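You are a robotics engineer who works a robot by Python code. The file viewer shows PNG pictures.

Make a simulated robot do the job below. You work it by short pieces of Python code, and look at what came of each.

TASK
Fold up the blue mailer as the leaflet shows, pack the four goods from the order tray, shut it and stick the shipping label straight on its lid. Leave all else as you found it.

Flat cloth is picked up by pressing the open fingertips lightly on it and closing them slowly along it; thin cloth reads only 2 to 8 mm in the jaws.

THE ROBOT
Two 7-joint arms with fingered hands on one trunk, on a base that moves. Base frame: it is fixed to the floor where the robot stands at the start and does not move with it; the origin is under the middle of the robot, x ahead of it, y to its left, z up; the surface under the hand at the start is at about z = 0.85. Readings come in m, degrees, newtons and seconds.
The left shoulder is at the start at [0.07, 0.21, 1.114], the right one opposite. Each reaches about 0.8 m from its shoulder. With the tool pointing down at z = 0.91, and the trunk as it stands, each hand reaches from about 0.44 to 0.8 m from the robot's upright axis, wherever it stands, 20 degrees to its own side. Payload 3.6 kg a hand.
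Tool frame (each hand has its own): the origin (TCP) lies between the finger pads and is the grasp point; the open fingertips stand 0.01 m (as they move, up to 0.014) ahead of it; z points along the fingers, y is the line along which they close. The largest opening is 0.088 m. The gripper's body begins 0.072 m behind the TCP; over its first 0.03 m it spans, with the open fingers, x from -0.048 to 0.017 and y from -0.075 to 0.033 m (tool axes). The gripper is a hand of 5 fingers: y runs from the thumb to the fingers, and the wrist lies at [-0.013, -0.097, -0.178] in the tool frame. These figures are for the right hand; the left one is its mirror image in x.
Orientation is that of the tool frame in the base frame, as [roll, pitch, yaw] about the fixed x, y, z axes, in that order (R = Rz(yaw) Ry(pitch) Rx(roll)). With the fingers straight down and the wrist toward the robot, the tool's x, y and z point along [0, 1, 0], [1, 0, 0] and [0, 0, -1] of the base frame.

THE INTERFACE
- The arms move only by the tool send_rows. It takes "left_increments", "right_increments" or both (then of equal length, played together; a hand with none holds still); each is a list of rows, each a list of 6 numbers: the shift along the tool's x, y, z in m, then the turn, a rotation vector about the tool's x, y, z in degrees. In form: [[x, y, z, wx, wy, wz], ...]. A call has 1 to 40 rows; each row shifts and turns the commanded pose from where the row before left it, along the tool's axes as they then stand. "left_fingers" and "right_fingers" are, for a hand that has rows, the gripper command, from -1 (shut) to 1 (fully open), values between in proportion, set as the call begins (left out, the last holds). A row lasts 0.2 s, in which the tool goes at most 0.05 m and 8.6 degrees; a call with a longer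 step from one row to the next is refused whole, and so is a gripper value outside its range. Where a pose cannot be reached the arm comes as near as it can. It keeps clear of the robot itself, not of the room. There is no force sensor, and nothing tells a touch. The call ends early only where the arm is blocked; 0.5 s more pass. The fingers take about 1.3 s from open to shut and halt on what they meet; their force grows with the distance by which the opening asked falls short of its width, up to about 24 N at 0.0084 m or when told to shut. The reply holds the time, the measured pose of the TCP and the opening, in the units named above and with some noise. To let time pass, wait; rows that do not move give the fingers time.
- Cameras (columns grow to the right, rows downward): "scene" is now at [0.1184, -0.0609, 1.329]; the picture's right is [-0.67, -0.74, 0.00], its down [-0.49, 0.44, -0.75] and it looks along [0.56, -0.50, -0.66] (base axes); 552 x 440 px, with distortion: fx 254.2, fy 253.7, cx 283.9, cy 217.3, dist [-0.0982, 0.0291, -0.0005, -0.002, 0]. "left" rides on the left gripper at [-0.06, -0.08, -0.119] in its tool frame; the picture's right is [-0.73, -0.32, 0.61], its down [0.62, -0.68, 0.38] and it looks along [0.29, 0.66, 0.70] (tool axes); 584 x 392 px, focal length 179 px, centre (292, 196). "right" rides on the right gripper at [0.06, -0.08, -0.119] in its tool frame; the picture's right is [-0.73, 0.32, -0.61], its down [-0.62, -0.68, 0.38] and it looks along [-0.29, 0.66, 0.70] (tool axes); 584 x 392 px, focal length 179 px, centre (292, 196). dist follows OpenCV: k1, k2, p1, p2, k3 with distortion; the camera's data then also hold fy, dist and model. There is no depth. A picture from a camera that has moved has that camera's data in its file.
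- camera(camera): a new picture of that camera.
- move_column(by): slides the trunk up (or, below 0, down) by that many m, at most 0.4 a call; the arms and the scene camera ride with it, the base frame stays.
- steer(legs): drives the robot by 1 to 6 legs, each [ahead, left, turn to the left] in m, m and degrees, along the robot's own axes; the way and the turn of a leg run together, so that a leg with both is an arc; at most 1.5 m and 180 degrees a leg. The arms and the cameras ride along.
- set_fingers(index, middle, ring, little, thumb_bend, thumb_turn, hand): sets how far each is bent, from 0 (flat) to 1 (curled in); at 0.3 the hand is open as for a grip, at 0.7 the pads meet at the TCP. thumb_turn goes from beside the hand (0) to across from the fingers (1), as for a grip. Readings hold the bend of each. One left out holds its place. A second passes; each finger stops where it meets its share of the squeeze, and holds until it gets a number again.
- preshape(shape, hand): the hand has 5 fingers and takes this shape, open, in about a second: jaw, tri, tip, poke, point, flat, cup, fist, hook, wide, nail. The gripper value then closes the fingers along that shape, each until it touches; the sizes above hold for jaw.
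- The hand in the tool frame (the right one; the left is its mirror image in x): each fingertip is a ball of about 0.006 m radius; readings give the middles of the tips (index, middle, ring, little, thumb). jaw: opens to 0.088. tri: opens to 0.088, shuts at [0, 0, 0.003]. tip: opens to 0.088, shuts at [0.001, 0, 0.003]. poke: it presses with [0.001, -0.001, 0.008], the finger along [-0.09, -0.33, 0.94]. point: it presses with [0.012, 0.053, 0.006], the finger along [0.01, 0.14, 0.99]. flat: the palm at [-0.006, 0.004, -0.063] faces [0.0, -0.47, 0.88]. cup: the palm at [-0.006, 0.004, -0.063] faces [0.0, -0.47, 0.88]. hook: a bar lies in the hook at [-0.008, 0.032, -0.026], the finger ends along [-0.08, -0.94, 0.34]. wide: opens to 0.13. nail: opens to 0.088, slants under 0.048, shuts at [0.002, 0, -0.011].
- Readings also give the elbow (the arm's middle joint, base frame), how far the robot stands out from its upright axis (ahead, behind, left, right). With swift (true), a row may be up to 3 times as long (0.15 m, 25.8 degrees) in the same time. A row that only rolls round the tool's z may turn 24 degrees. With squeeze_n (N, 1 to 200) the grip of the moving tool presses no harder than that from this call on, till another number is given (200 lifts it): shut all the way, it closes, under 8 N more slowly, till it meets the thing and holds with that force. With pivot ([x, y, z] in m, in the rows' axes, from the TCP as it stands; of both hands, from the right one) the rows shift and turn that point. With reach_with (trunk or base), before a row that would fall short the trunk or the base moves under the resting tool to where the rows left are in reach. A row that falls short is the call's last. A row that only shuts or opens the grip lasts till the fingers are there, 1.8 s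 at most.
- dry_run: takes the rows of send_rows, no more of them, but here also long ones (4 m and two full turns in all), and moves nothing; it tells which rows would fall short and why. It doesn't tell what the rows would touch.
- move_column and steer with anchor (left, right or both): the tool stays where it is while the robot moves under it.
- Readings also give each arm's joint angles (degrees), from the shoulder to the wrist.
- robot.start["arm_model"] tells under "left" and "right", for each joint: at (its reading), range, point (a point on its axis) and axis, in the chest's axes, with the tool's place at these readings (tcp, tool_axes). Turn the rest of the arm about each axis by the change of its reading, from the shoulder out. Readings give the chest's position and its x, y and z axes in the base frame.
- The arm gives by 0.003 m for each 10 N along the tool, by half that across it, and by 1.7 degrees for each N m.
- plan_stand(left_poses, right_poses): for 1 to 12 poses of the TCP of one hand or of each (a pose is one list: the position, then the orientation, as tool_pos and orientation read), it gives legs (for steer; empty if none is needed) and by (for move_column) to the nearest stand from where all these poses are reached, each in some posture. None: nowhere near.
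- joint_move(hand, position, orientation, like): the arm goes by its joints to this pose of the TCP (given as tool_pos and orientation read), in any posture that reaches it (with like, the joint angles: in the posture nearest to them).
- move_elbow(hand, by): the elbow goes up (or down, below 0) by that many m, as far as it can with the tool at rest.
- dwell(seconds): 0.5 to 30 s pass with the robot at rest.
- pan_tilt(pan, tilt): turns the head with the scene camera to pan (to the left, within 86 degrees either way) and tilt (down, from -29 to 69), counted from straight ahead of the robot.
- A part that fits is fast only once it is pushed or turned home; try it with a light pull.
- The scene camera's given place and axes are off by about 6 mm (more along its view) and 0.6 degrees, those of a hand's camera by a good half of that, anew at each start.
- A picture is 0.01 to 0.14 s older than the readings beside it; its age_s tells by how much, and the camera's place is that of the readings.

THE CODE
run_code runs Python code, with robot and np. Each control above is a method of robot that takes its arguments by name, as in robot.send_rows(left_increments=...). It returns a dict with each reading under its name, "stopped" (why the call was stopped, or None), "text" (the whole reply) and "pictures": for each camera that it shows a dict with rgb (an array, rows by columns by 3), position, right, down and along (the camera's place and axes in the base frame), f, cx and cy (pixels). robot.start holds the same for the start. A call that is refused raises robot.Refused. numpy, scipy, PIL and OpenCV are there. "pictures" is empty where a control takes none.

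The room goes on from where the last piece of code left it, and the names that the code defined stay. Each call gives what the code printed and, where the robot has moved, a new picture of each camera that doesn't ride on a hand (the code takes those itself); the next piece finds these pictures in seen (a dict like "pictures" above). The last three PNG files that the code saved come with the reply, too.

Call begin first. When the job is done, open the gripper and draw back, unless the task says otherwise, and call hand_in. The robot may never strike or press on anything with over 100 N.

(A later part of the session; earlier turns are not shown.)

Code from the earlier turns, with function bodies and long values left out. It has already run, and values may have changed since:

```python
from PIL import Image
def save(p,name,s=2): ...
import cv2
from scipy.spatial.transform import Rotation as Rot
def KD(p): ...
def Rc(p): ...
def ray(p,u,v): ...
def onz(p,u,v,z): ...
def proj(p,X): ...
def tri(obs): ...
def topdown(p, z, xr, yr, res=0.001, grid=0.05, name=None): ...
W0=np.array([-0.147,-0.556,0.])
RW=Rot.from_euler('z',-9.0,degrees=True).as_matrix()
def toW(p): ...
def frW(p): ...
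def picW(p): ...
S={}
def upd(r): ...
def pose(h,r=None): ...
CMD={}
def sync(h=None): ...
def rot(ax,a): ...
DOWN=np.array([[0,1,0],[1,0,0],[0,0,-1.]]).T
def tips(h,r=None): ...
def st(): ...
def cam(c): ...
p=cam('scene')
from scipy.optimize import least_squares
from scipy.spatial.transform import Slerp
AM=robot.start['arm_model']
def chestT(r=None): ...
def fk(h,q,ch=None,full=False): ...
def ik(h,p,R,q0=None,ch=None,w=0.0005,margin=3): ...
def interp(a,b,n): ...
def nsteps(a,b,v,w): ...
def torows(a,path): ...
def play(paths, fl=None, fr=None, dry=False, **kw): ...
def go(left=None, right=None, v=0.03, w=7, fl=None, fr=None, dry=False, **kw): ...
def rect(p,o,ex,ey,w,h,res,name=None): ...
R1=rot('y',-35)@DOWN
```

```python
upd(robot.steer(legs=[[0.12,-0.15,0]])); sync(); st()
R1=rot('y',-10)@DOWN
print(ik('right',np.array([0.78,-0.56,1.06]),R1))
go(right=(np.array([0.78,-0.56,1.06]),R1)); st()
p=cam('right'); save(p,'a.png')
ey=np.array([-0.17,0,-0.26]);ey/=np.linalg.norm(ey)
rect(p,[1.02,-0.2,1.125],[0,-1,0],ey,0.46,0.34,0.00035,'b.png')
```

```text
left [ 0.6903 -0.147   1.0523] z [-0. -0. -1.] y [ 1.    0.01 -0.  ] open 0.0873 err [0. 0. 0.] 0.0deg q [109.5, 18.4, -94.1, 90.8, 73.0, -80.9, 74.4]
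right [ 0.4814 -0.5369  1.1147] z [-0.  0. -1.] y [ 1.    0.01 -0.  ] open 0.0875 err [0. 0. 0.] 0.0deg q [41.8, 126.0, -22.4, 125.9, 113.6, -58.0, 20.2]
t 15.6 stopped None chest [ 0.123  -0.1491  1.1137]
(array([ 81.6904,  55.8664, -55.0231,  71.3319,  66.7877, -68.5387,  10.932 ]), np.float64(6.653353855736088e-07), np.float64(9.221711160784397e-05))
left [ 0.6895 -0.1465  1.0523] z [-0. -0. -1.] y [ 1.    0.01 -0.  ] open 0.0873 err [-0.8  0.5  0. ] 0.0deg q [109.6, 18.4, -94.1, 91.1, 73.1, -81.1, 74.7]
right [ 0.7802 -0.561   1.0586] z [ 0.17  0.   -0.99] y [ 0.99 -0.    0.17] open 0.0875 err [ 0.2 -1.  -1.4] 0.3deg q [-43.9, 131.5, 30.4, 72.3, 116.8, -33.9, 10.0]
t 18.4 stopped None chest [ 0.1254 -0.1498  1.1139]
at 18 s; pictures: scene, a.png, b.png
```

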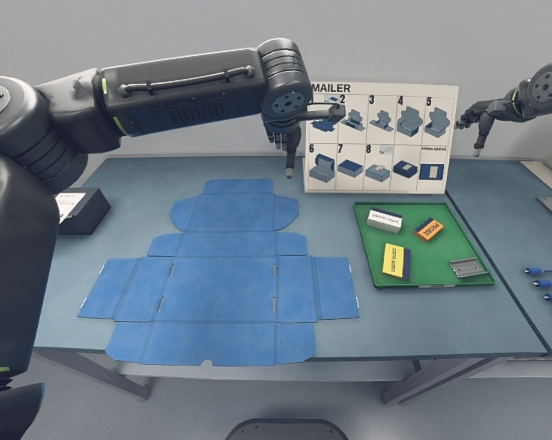

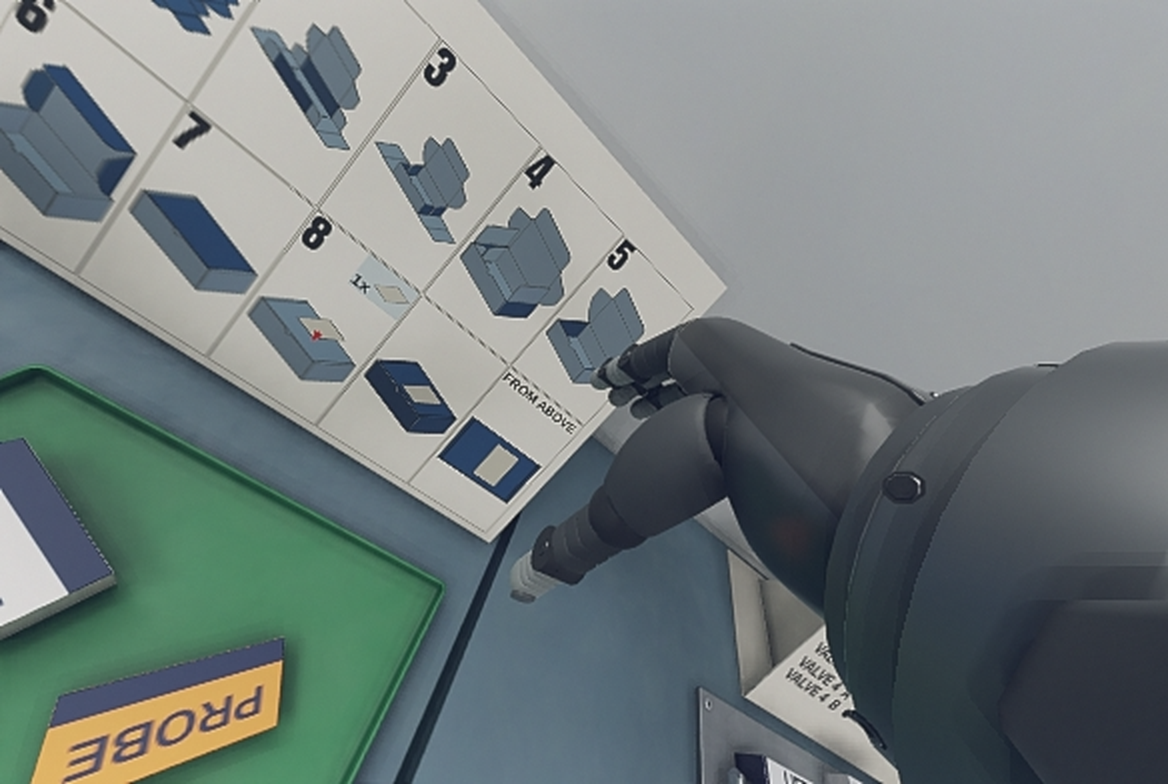

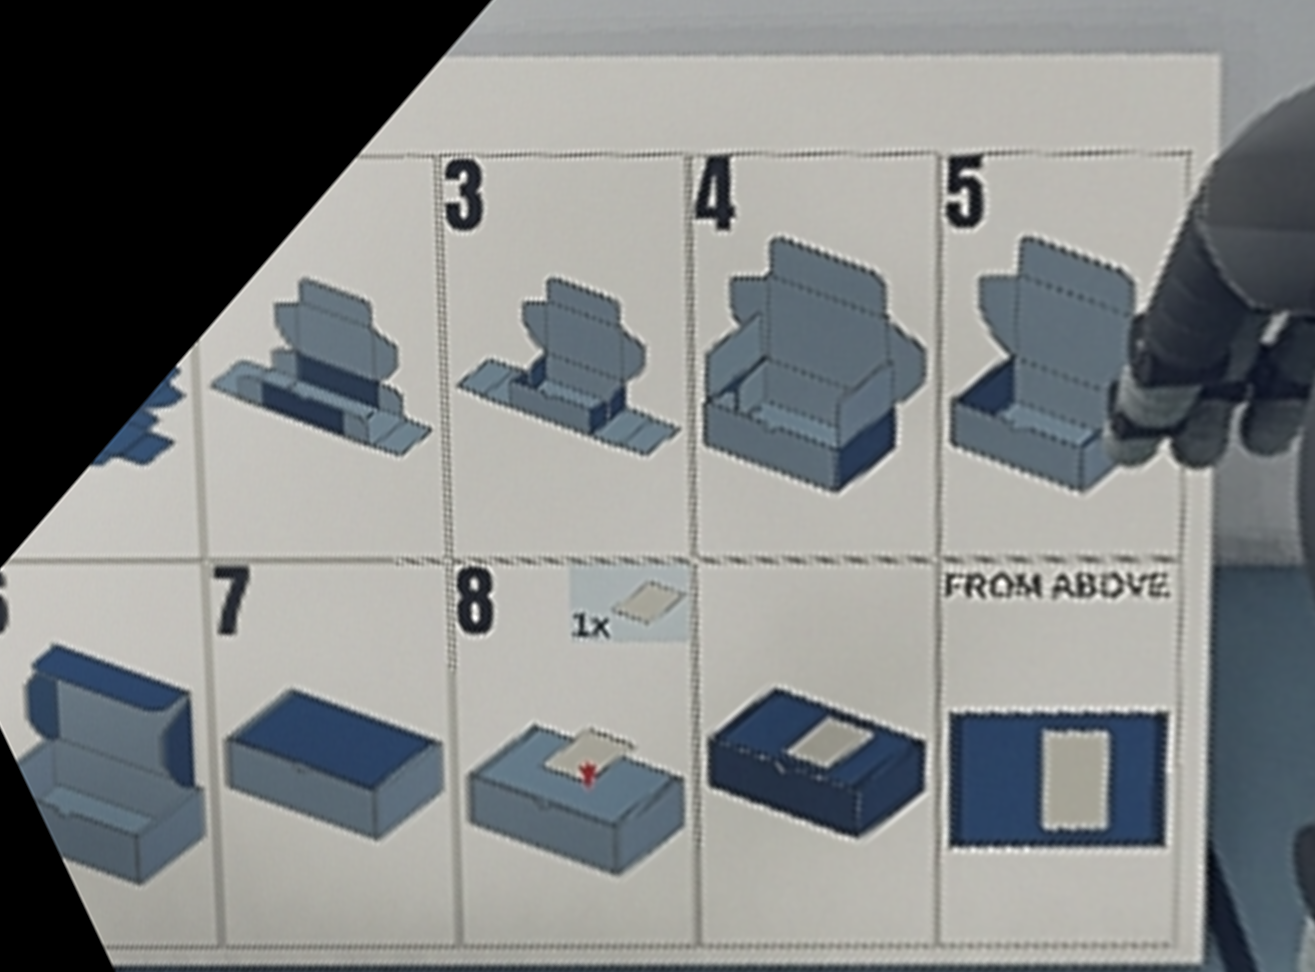

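```python
PL1=p
go(right=(np.array([0.80,-0.40,1.06]),rot('z',10)@R1)); st()
p=cam('right'); save(p,'a.png'); PL2=p
rect(p,[1.02,-0.2,1.125],[0,-1,0],ey,0.46,0.34,0.00035,'b.png')
go(right=(np.array([0.58,-0.54,1.03]),rot('y',15)@DOWN)); st()
p=cam('right'); PT1=p
topdown(p,0.85,(0.45,0.85),(-0.7,-0.25),res=0.0004,name='c.png')
```

```text
left [ 0.69   -0.1464  1.0518] z [-0. -0. -1.] y [ 1.    0.01 -0.  ] open 0.0873 err [-0.3  0.7 -0.5] 0.1deg q [109.7, 18.4, -94.0, 91.0, 73.2, -81.2, 74.6]
right [ 0.8013 -0.3993  1.0626] z [ 0.17  0.03 -0.99] y [0.97 0.17 0.17] open 0.0875 err [1.3 0.7 2.6] 0.3deg q [-48.8, 142.9, 40.8, 78.7, 106.9, -33.8, 25.7]
t 20.9 stopped None chest [ 0.1249 -0.1489  1.1136]
left [ 0.6907 -0.1468  1.0509] z [-0. -0. -1.] y [ 1.    0.01 -0.  ] open 0.0873 err [ 0.4  0.3 -1.4] 0.1deg q [109.6, 18.4, -94.0, 90.8, 73.2, -81.0, 74.4]
right [ 0.5813 -0.5387  1.0294] z [-0.25 -0.   -0.97] y [ 0.97  0.   -0.25] open 0.0875 err [ 1.3  1.3 -0.6] 0.4deg q [-14.2, 112.3, 19.8, 106.5, 102.5, -67.5, 25.0]
t 23.2 stopped None chest [ 0.1248 -0.148   1.1127]
at 23 s; pictures: scene, a.png, b.png, c.png
```

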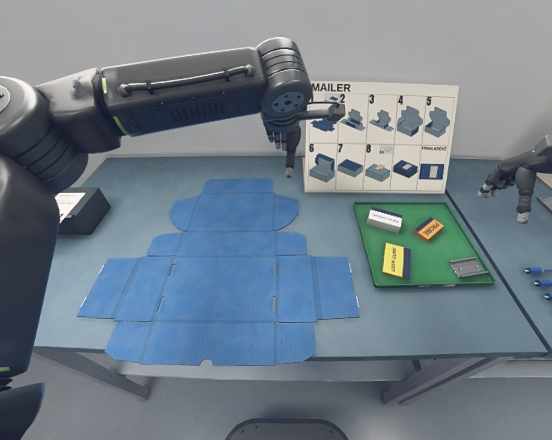

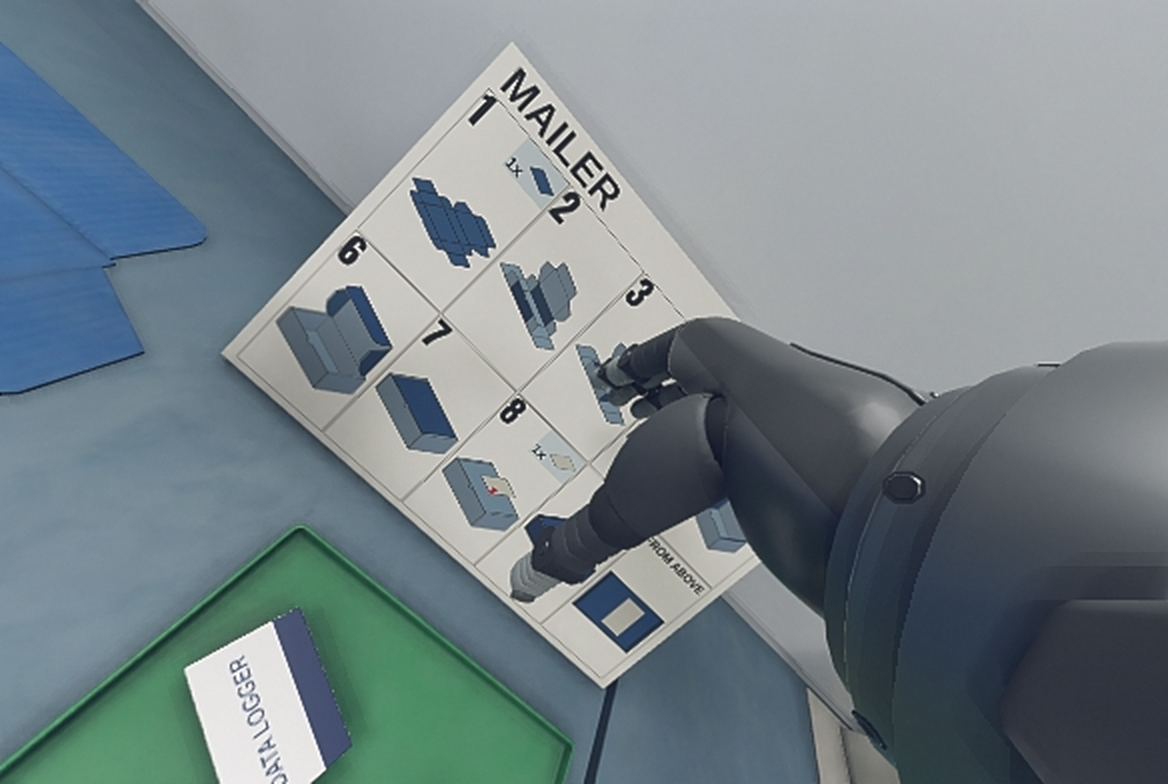

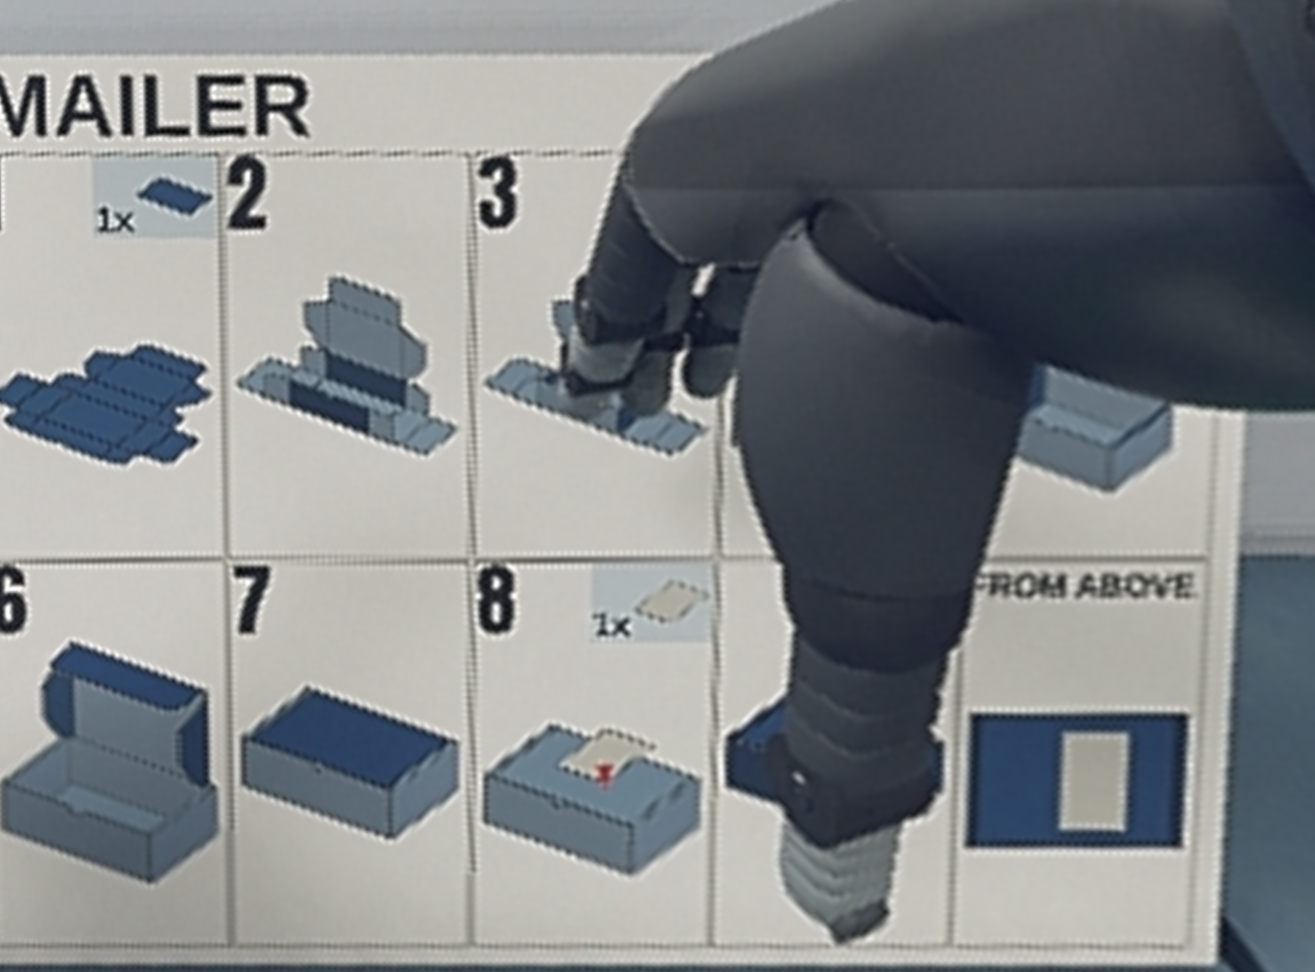

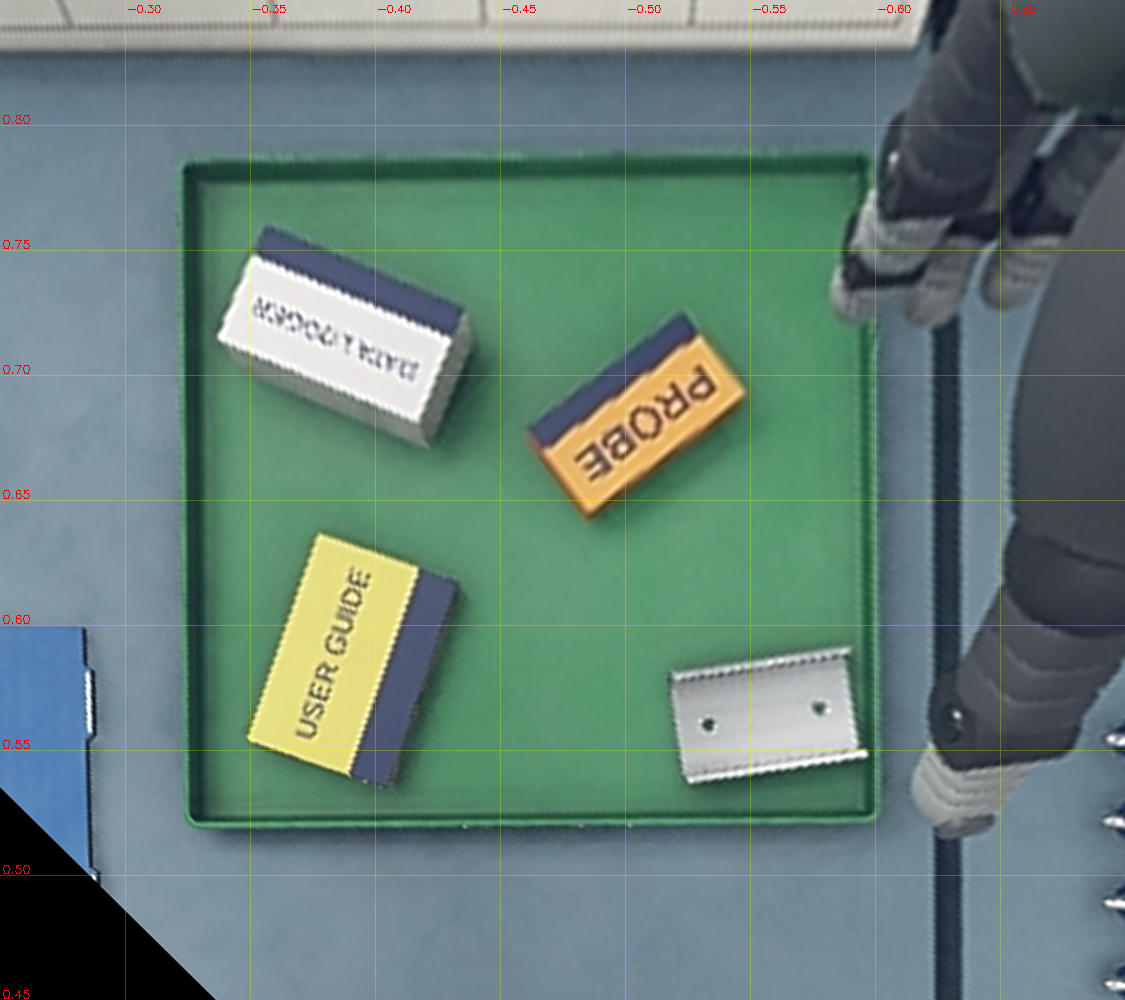

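```python
go(right=(np.array([0.62,-0.42,1.08]),rot('z',30)@DOWN), left=(np.array([0.62,0.05,1.08]),rot('z',-30)@DOWN)); st()
upd(robot.steer(legs=[[-0.10,0.135,0]])); sync(); st()
upd(robot.pan_tilt(pan=0,tilt=50))
p=cam('scene'); PS0=p
topdown(p,0.85,(0.33,0.95),(-0.35,0.33),res=0.0006,name='a.png')
save(cam('right'),'b.png');save(cam('left'),'c.png')
```

```text
left [0.6164 0.0521 1.0793] z [-0.  0. -1.] y [ 0.87 -0.5  -0.  ] open 0.0873 err [-3.6  2.1 -0.7] 0.2deg q [119.4, 61.3, -98.3, 113.1, 95.4, -66.4, 24.0]
right [ 0.621  -0.4194  1.0802] z [ 0.  0. -1.] y [0.87 0.5  0.01] open 0.0875 err [1.  0.6 0.2] 0.3deg q [-24.7, 118.5, 35.8, 108.8, 114.1, -51.7, 4.5]
t 26.2 stopped None chest [ 0.1242 -0.1483  1.1145]
left [0.5164 0.1832 1.0801] z [-0.  0. -1.] y [ 0.87 -0.5  -0.  ] open 0.0873 err [0. 0. 0.] 0.0deg q [119.4, 61.3, -98.3, 113.1, 95.4, -66.4, 24.0]
right [ 0.5183 -0.29    1.0803] z [ 0.  0. -1.] y [0.87 0.5  0.  ] open 0.0875 err [0. 0. 0.] 0.0deg q [-24.7, 118.4, 35.8, 108.8, 114.1, -51.8, 4.5]
t 28.3 stopped None chest [ 0.0225 -0.0171  1.1139]
at 29 s; pictures: scene, a.png, b.png, c.png
```

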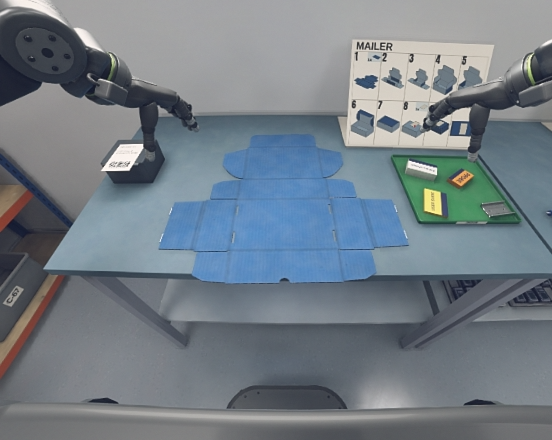

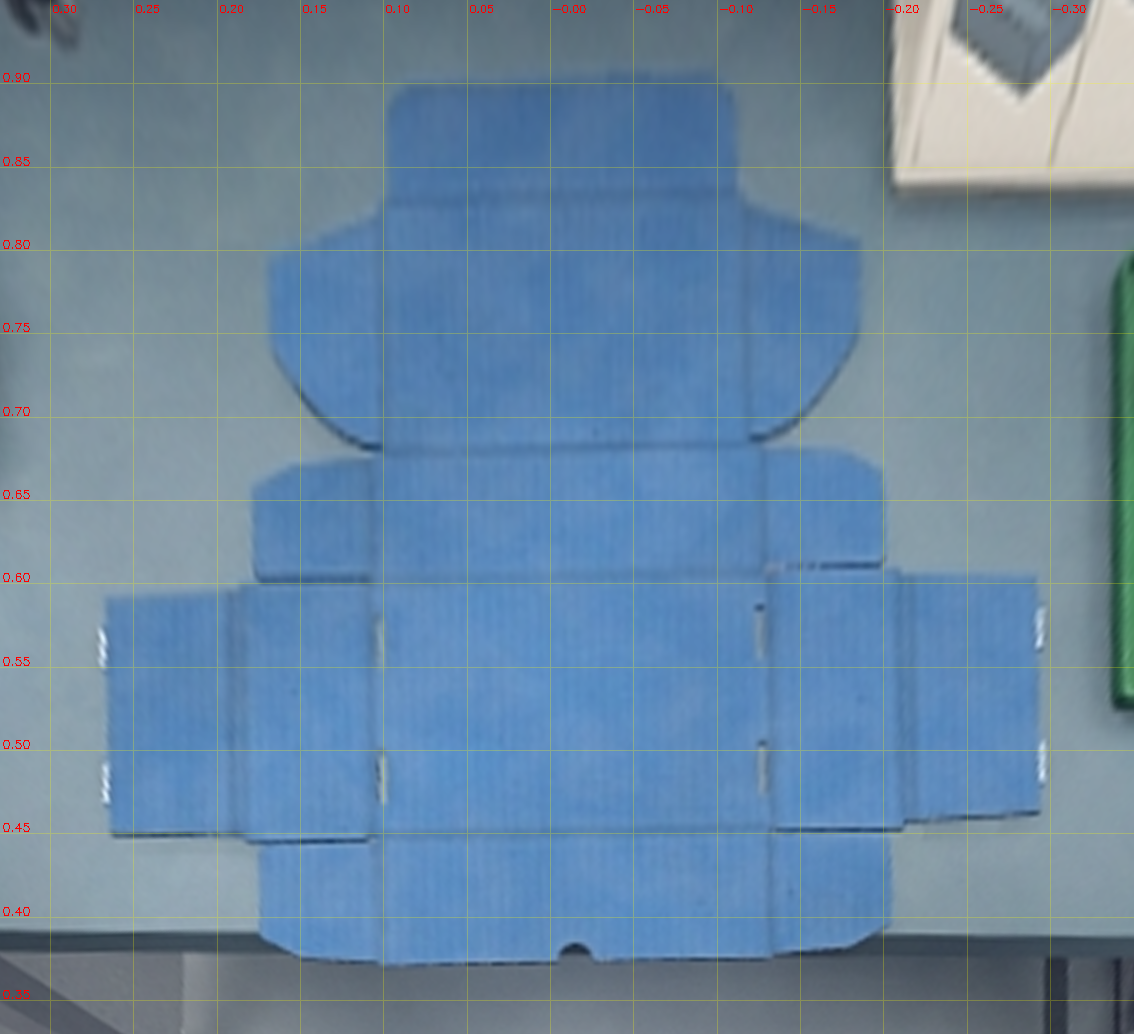

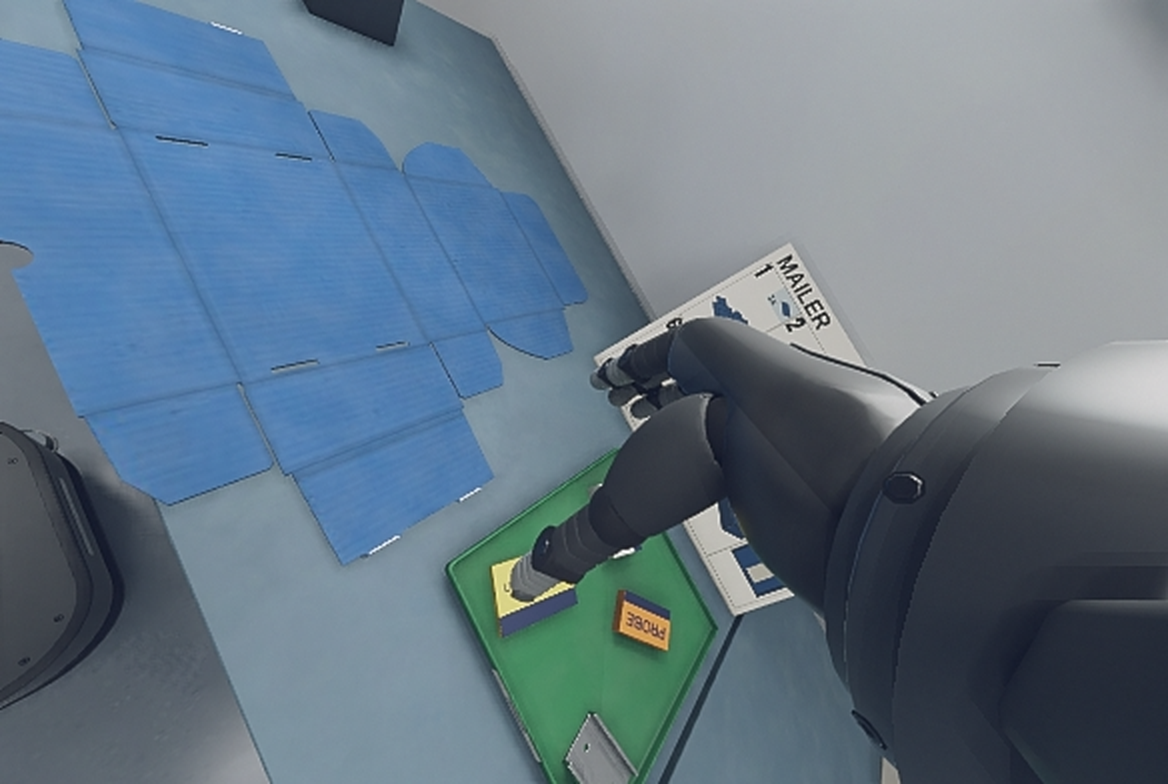

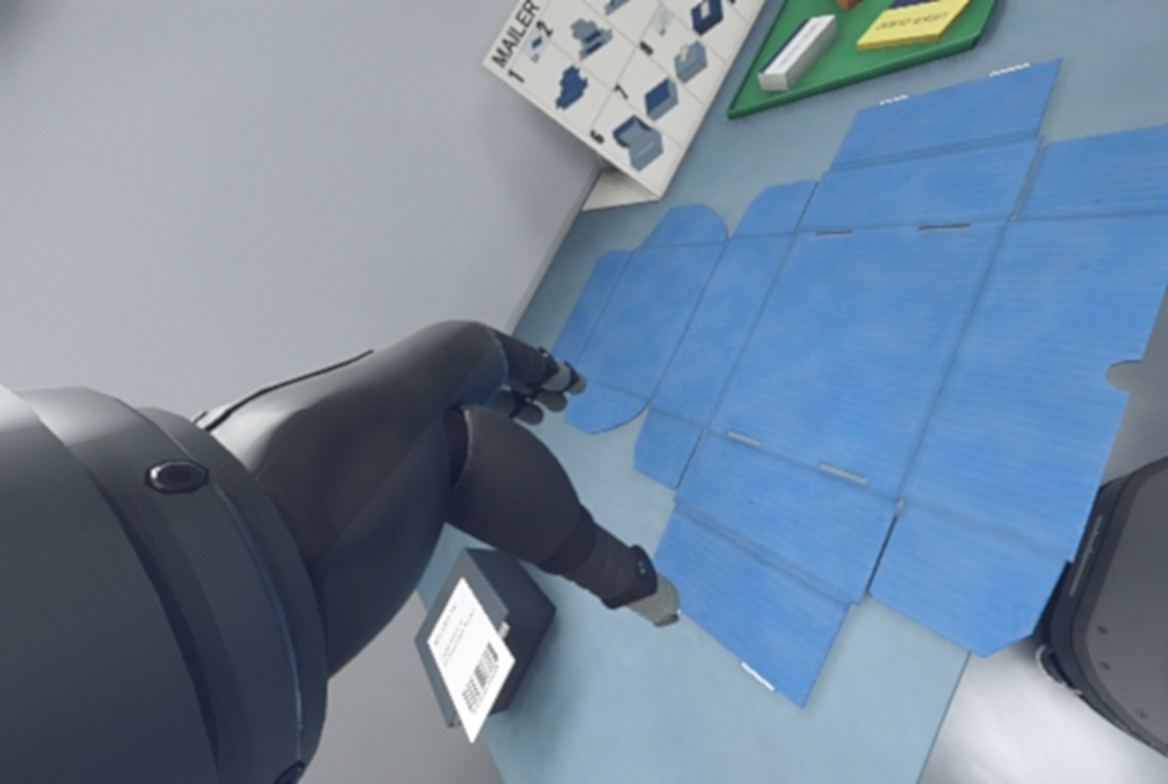

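```python
go(right=(np.array([0.40,-0.04,1.08]),rot('z',90)@DOWN)); st()
ims=[]
def crop(p,c,hw=90,s=3):
    u,v=np.round(proj(p,c)).astype(int); im=Image.fromarray(p['rgb']).crop((u-hw,v-hw,u+hw,v+hw)); return np.array(im.resize((2*hw*s,2*hw*s),Image.LANCZOS))
SH={}
for sh in ['jaw','nail','poke','point','flat','wide','hook','tip']:
    r=upd(robot.preshape(shape=sh,hand='right')); p=cam('scene')
    print(sh,r['right_bend'],r['right_fingertips']); SH[sh]=r['right_fingertips']
    im=crop(p,pose('right')[0]+[0,-0.04,0.06],90,2); cv2.putText(im,sh,(5,20),0,0.7,(255,0,0),2); ims.append(im)
Image.fromarray(np.vstack([np.hstack(ims[:4]),np.hstack(ims[4:])])).save('a.png')
```

```text
left [0.5156 0.1832 1.08  ] z [-0.  0. -1.] y [ 0.87 -0.5  -0.  ] open 0.0873 err [-0.8 -0.  -0.1] 0.3deg q [119.5, 61.4, -98.3, 113.2, 95.4, -66.5, 24.0]
right [ 0.4013 -0.0398  1.0802] z [ 0.01 -0.   -1.  ] y [ 0.  1. -0.] open 0.0875 err [1.3 0.2 0.2] 0.4deg q [-44.6, 141.3, 65.5, 117.0, 140.6, -47.7, -29.6]
t 32.0 stopped None chest [ 0.0215 -0.0175  1.1147]
jaw [0.3, 0.3, 0.3, 0.3, 0.3, 0.97] [[0.0048, 0.0484, 0.0018], [-0.0092, 0.0497, 0.003], [-0.0227, 0.0504, -0.0001], [-0.0356, 0.0481, -0.0153], [-0.0007, -0.0501, 0.001]]
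nail [0.3, 0.92, 0.92, 0.92, 0.33, 0.97] [[0.0014, 0.0487, 0.0021], [-0.0072, -0.0025, -0.0385], [-0.021, -0.0059, -0.0418], [-0.031, -0.0066, -0.047], [-0.0007, -0.0501, 0.001]]
poke [0.7, 0.92, 0.91, 0.92, 1.0, 0.9] [[0.0021, 0.0017, 0.003], [-0.0079, -0.0028, -0.038], [-0.0207, -0.0059, -0.0411], [-0.0328, -0.0068, -0.0471], [0.0113, 0.0007, -0.0305]]
point [0.28, 0.97, 0.97, 0.96, 1.0, 0.58] [[0.0114, 0.0509, 0.0024], [-0.0085, -0.0067, -0.044], [-0.0224, -0.0086, -0.0495], [-0.0317, -0.0089, -0.0511], [0.0155, 0.028, -0.0224]]
flat [0.04, 0.06, 0.06, 0.13, 0.34, 0.11] [[0.01, 0.076, -0.015], [-0.0088, 0.082, -0.01], [-0.0268, 0.0778, -0.0155], [-0.0474, 0.0577, -0.0241], [0.0347, 0.0461, -0.0388]]
wide [0.12, 0.15, 0.1, 0.0, 0.0, 0.85] [[0.0044, 0.0712, -0.0122], [-0.0093, 0.0718, -0.0114], [-0.0233, 0.0729, -0.0143], [-0.0389, 0.0648, -0.0312], [0.0081, -0.0639, -0.0068]]
hook [0.57, 0.48, 0.56, 0.62, 0.74, 0.16] [[0.0075, 0.029, -0.0127], [-0.0087, 0.0336, -0.0061], [-0.0237, 0.028, -0.0122], [-0.0399, 0.0229, -0.0239], [0.0405, 0.0416, -0.0351]]
tip [0.32, 0.9, 0.92, 0.94, 0.32, 0.94] [[-0.0001, 0.0478, 0.0021], [-0.0077, -0.0025, -0.0365], [-0.0211, -0.0046, -0.0417], [-0.0324, -0.0075, -0.0488], [0.0038, -0.0467, 0.0033]]
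at 41 s; pictures: scene, a.png
```

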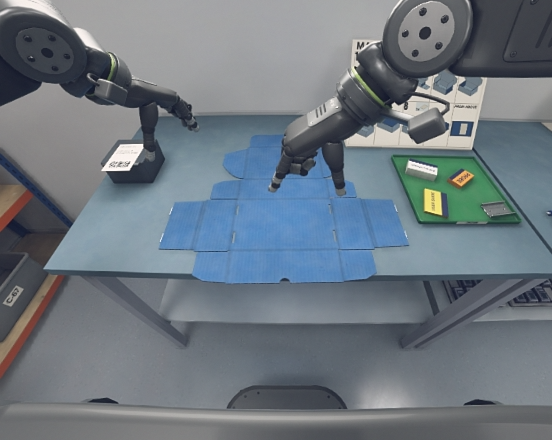

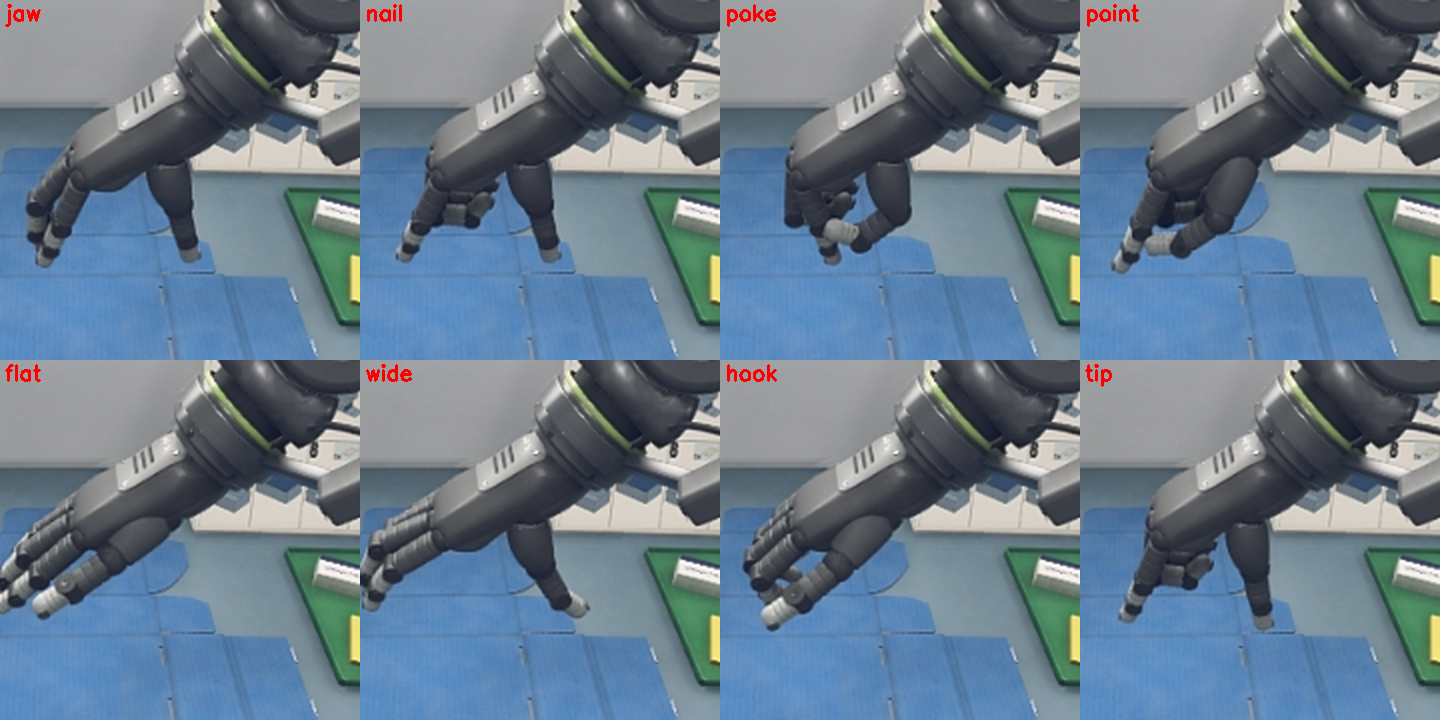

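```python
def grip(h,val,n=1,**kw):
    return upd(robot.send_rows(**{h+'_increments':[[0]*6]*n,h+'_fingers':val},**kw))
upd(robot.preshape(shape='nail',hand='right'))
go(right=(np.array([0.33,-0.02,1.20]),rot('y',35)@rot('z',90)@DOWN)); st()
upd(robot.pan_tilt(pan=0,tilt=30))
ims=[];im2=[]
for g in [0.3,0.0,-0.5,-1]:
    r=grip('right',g); p=cam('scene'); q=cam('right')
    print(g,r['right_opening'],r['right_bend'],r['right_fingertips'][0],r['right_fingertips'][4])
    ims.append(crop(p,pose('right')[0]+[0,0,0.02],60,3)); im2.append(crop(q,pose('right')[0],60,3))
Image.fromarray(np.vstack([np.hstack(ims),np.hstack(im2)])).save('a.png')
```

```text
left [0.5156 0.1837 1.0799] z [ 0.  0. -1.] y [ 0.87 -0.5   0.  ] open 0.0873 err [-0.8  0.5 -0.2] 0.2deg q [119.5, 61.4, -98.2, 113.2, 95.4, -66.5, 24.0]
right [ 0.331  -0.0177  1.1992] z [-0.57 -0.   -0.82] y [-0.    1.   -0.01] open 0.0796 err [ 1.   2.3 -0.8] 0.4deg q [-53.8, 146.5, 85.7, 99.8, 164.5, -74.5, -11.5]
t 45.1 stopped None chest [ 0.0216 -0.017   1.1144]
0.3 0.0568 [0.48, 0.93, 0.95, 0.96, 0.38, 1.0] [-0.0005, 0.0334, -0.0052] [0.0003, -0.035, -0.006]
0.0 0.0431 [0.57, 0.93, 0.95, 0.96, 0.38, 1.0] [-0.0005, 0.0283, -0.0092] [-0.0001, -0.0284, -0.0115]
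-0.5 0.0229 [0.71, 0.93, 0.95, 0.96, 0.5, 1.0] [0.0012, 0.0174, -0.0108] [0.0006, -0.0166, -0.0119]
-1 0.0 [0.77, 0.94, 0.96, 0.97, 0.55, 1.0] [0.0038, 0.0021, -0.0109] [0.002, -0.0056, -0.0126]
at 54 s; pictures: scene, a.png
```

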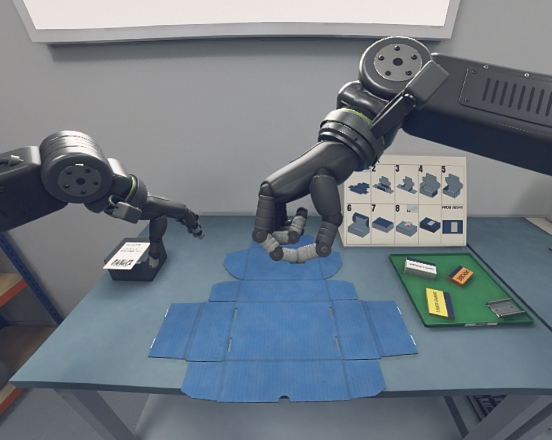

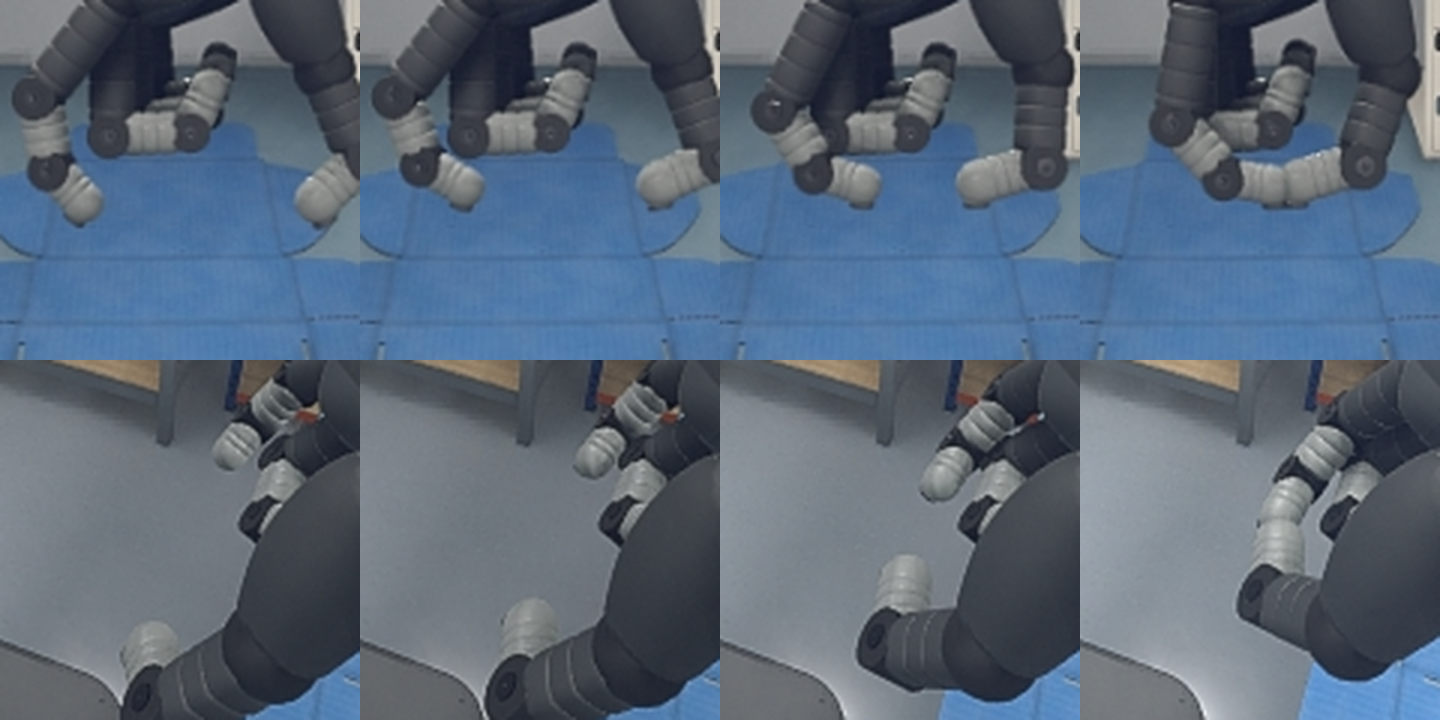

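```python
grip('right',0)
upd(robot.pan_tilt(pan=0,tilt=50))
go(right=(np.array([0.45,-0.30,1.0]),rot('z',45)@DOWN)); st()
V=[]
V.append(cam('right'))
go(right=(np.array([0.56,-0.30,0.92]),rot('z',45)@rot('y',-10)@DOWN)); st()
V.append(cam('right')); save(V[-1],'a.png')
go(right=(np.array([0.70,-0.22,0.90]),rot('z',45)@rot('y',-20)@DOWN)); st()
V.append(cam('right')); save(V[-1],'b.png')
save(V[0],'c.png')
```

```text
left [0.5158 0.1827 1.08  ] z [-0.  0. -1.] y [ 0.87 -0.5  -0.  ] open 0.0873 err [-0.6 -0.5 -0.1] 0.1deg q [119.4, 61.3, -98.3, 113.1, 95.4, -66.4, 24.0]
right [ 0.4523 -0.2971  1.0014] z [-0. -0. -1.] y [ 0.7   0.71 -0.  ] open 0.0445 err [2.3 2.9 1.4] 0.2deg q [-45.3, 96.1, 55.7, 122.1, 104.2, -59.6, -8.6]
t 60.0 stopped None chest [ 0.0212 -0.018   1.1146]
left [0.5146 0.1832 1.0809] z [ 0. -0. -1.] y [ 0.87 -0.5   0.  ] open 0.0873 err [-1.8 -0.1  0.8] 0.2deg q [119.4, 61.5, -98.3, 113.4, 95.2, -66.3, 24.1]
right [ 0.5603 -0.2958  0.9194] z [ 0.12  0.12 -0.99] y [0.7  0.69 0.17] open 0.0446 err [ 0.3  4.2 -0.6] 0.2deg q [-56.5, 113.7, 40.3, 101.6, 127.6, -26.7, -37.0]
t 61.6 stopped None chest [ 0.0225 -0.0171  1.1172]
left [0.5146 0.1834 1.0809] z [ 0. -0. -1.] y [ 0.87 -0.5   0.  ] open 0.0873 err [-1.8  0.1  0.8] 0.2deg q [119.4, 61.5, -98.3, 113.4, 95.2, -66.3, 24.2]
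right [ 0.6413 -0.2521  0.9105] z [ 0.19  0.19 -0.96] y [0.68 0.68 0.27] open 0.0446 err [-58.7 -32.1  10.5] 4.6deg q [-67.2, 129.9, 43.4, 85.2, 160.0, -20.1, -62.0]
t 63.0 stopped None chest [ 0.0228 -0.017   1.1171]
at 63 s; pictures: scene, a.png, b.png, c.png
```

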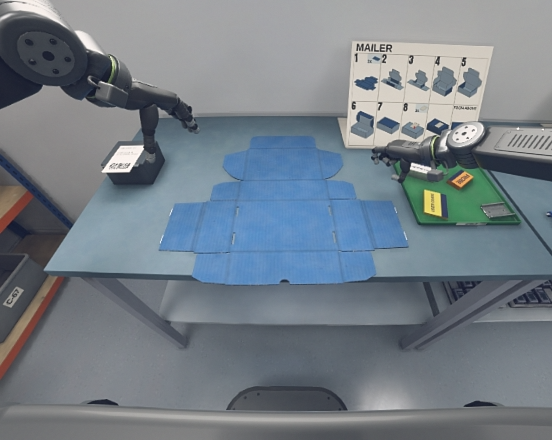

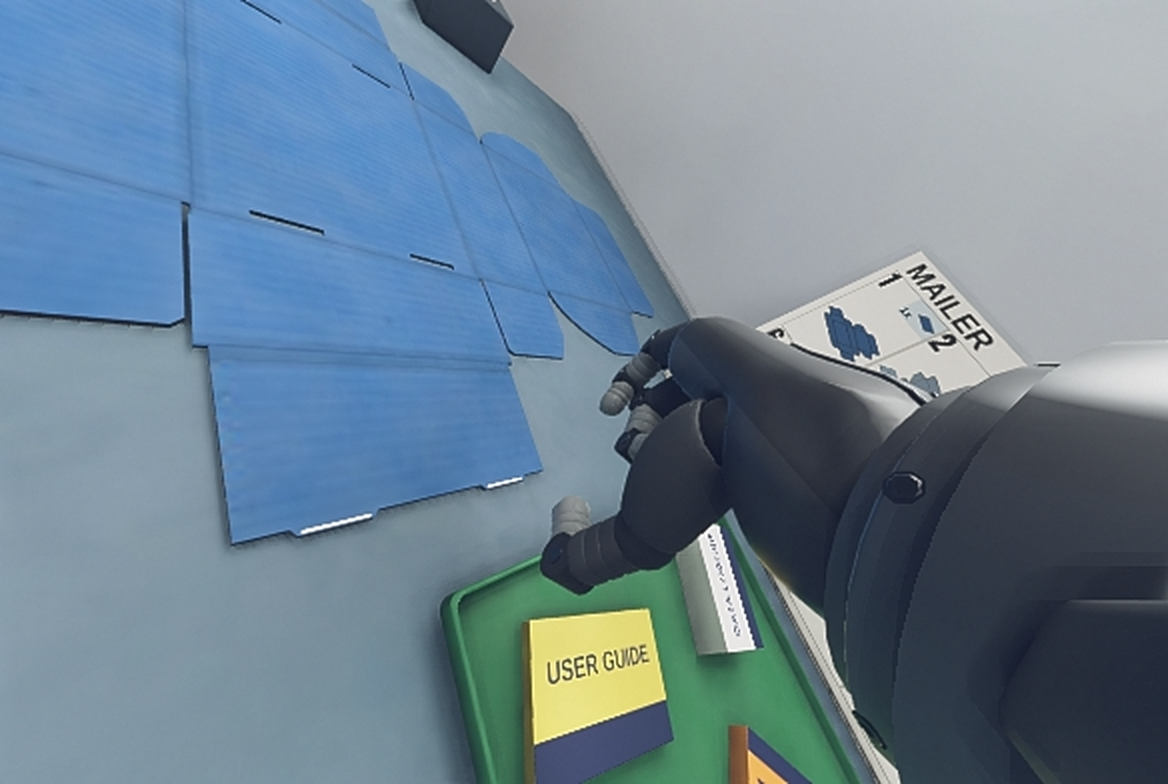

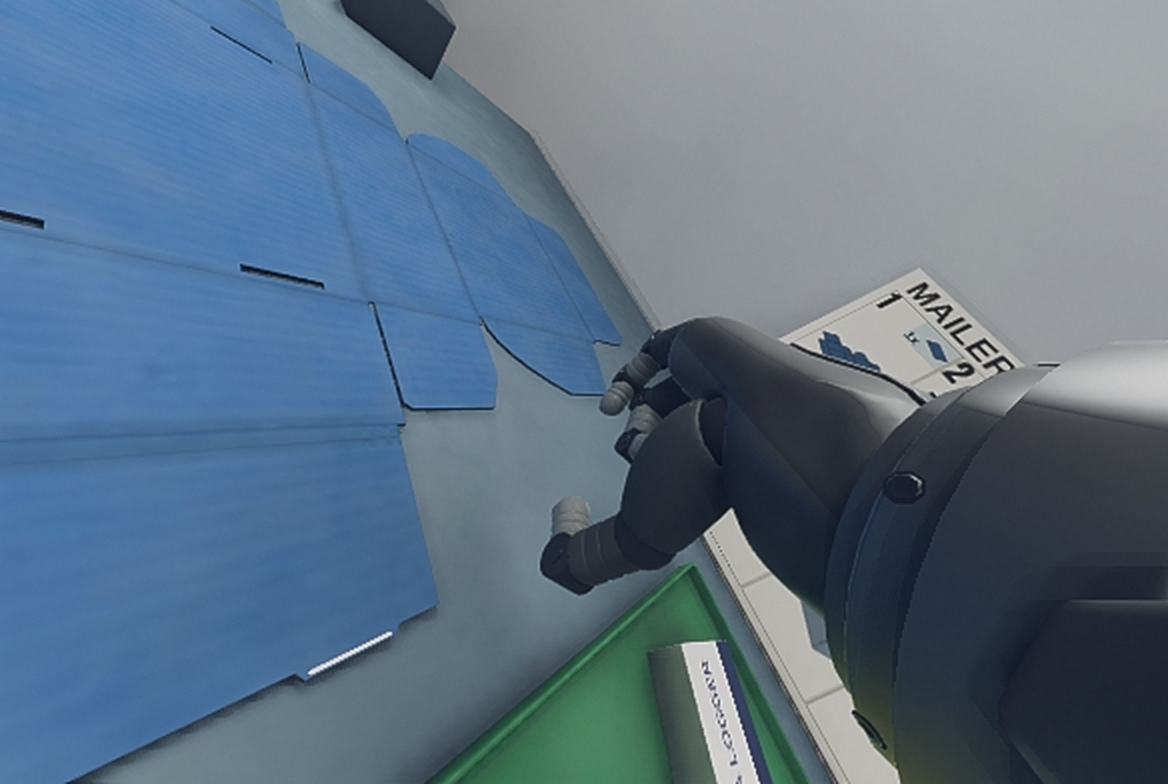

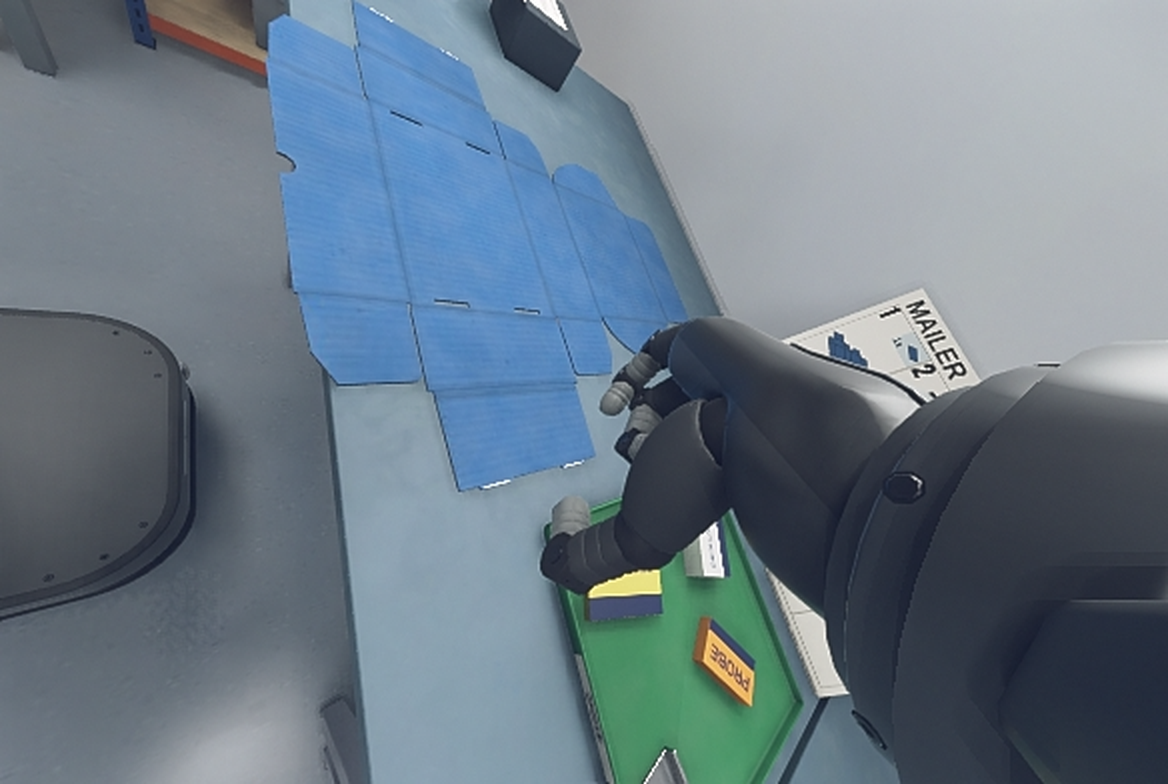

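```python
print(S['r']['text']); print([k for k in S['r']])
sync()
go(right=(np.array([0.52,-0.27,1.06]),rot('z',45)@DOWN)); st()
def jm(h,p,R,like=None):
    a=dict(hand=h,position=[float(x) for x in frW(p)],orientation=[float(x) for x in Rot.from_matrix(RW@R).as_euler('xyz',degrees=True)])
    if like is not None: a['like']=[float(x) for x in like]
    r=upd(robot.joint_move(**a)); CMD[h]=(np.array(p,float),R); return r
for q0 in ([60,40,-60,100,70,-60,0],[30,40,-40,100,70,-60,0],[90,50,-80,100,70,-60,0]):
    q,e1,e2=ik('right',np.array([0.52,-0.24,1.06]),rot('z',45)@DOWN,q0=q0); print(q,e1,e2,fk('right',q,full=True)[2][3])
```

```text
t: 63.0
left_tool_pos: [0.3899, -0.4554, 1.0809]
left_orientation: [180.0, 0.0, 51.0]
left_opening: 0.0873
left_shape: jaw
left_bend: [0.3, 0.3, 0.3, 0.3, 0.3, 0.97]
left_fingertips: [[-0.0048, 0.049, 0.0019], [0.0088, 0.0494, 0.0025], [0.0228, 0.0498, -0.0008], [0.0361, 0.048, -0.0166], [0.0, -0.0497, 0.0015]]
left_joint angles: [119.4, 61.5, -98.3, 113.4, 95.2, -66.3, 24.2]
left_elbow: [0.1603, -0.1466, 1.1978]
right_tool_pos: [0.447, -0.9053, 0.9105]
right_orientation: [164.6, 0.0, 125.8]
right_opening: 0.0446
right_shape: nail
right_bend: [0.57, 0.93, 0.95, 0.96, 0.38, 1.0]
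right_fingertips: [[0.0008, 0.028, -0.0114], [-0.0081, -0.0028, -0.0394], [-0.0209, -0.0054, -0.0474], [-0.0302, -0.0072, -0.0518], [0.0, -0.0299, -0.0114]]
right_joint angles: [-67.2, 129.9, 43.4, 85.2, 160.0, -20.1, -62.0]
right_elbow: [0.0764, -1.0454, 1.1795]
right hand out of reach, approached as far as the arm can: row 4 (row 4: joint 1, 5 at its end (1 is at the shoulder); short by 0.017 m and 1.0 degrees)
right joints allow a turn about the tool's z of: [30.0, 0.0]
trunk travel left (down, up): [-0.65, 0.29]
robot x, y, heading: [-0.1287, -0.5735, -8.7]
stands out: [0.659, 0.267, 0.534, 0.508]
chest position: [-0.1271, -0.5764, 1.1171]
chest axes: [[0.9886, -0.1505, -0.0026], [0.1505, 0.9886, 0.0002], [0.0026, -0.0006, 1.0]]
head pan, tilt: [0.0, 49.9]
['stopped', 'text', 't', 'left_tool_pos', 'left_orientation', 'left_opening', 'left_shape', 'left_bend', 'left_fingertips', 'left_joint angles', 'left_elbow', 'right_tool_pos', 'right_orientation', 'right_opening', 'right_shape', 'right_bend', 'right_fingertips', 'right_joint angles', 'right_elbow', 'right hand out of reach, approached as far as the arm can', "right joints allow a turn about the tool's z of", 'trunk travel left (down, up)', 'robot x, y, heading', 'stands out', 'chest position', 'chest axes', 'head pan, tilt', 'pictures']
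left [0.5143 0.1833 1.0798] z [-0.  0. -1.] y [ 0.87 -0.5  -0.  ] open 0.0873 err [-0.3 -0.  -1.1] 0.1deg q [119.4, 61.3, -98.3, 113.1, 95.4, -66.4, 24.0]
right [ 0.5178 -0.2701  1.0576] z [ 0.  0. -1.] y [0.71 0.71 0.  ] open 0.0446 err [-2.2 -0.1 -2.4] 0.2deg q [-21.7, 127.9, 22.2, 107.0, 137.9, -41.6, -25.1]
t 64.9 stopped None chest [ 0.0222 -0.0167  1.1139]
[ 84.0064  62.7376 -59.2061 107.6748  94.9454 -78.       0.6944] 1.031028496547086e-08 1.866152191230147e-05 [ 0.2562 -0.4854  1.1123]
[ 84.008   62.7381 -59.2083 107.6748  94.946  -77.999    0.6943] 2.2099167763369946e-08 5.2708930535022196e-05 [ 0.2562 -0.4854  1.1123]
[ 97.2036  65.1404 -75.9623 107.678   99.6613 -71.4999  -0.1663] 5.929998672200527e-07 0.00012554104008665544 [ 0.2453 -0.4907  1.1409]
at 65 s; pictures: scene
```

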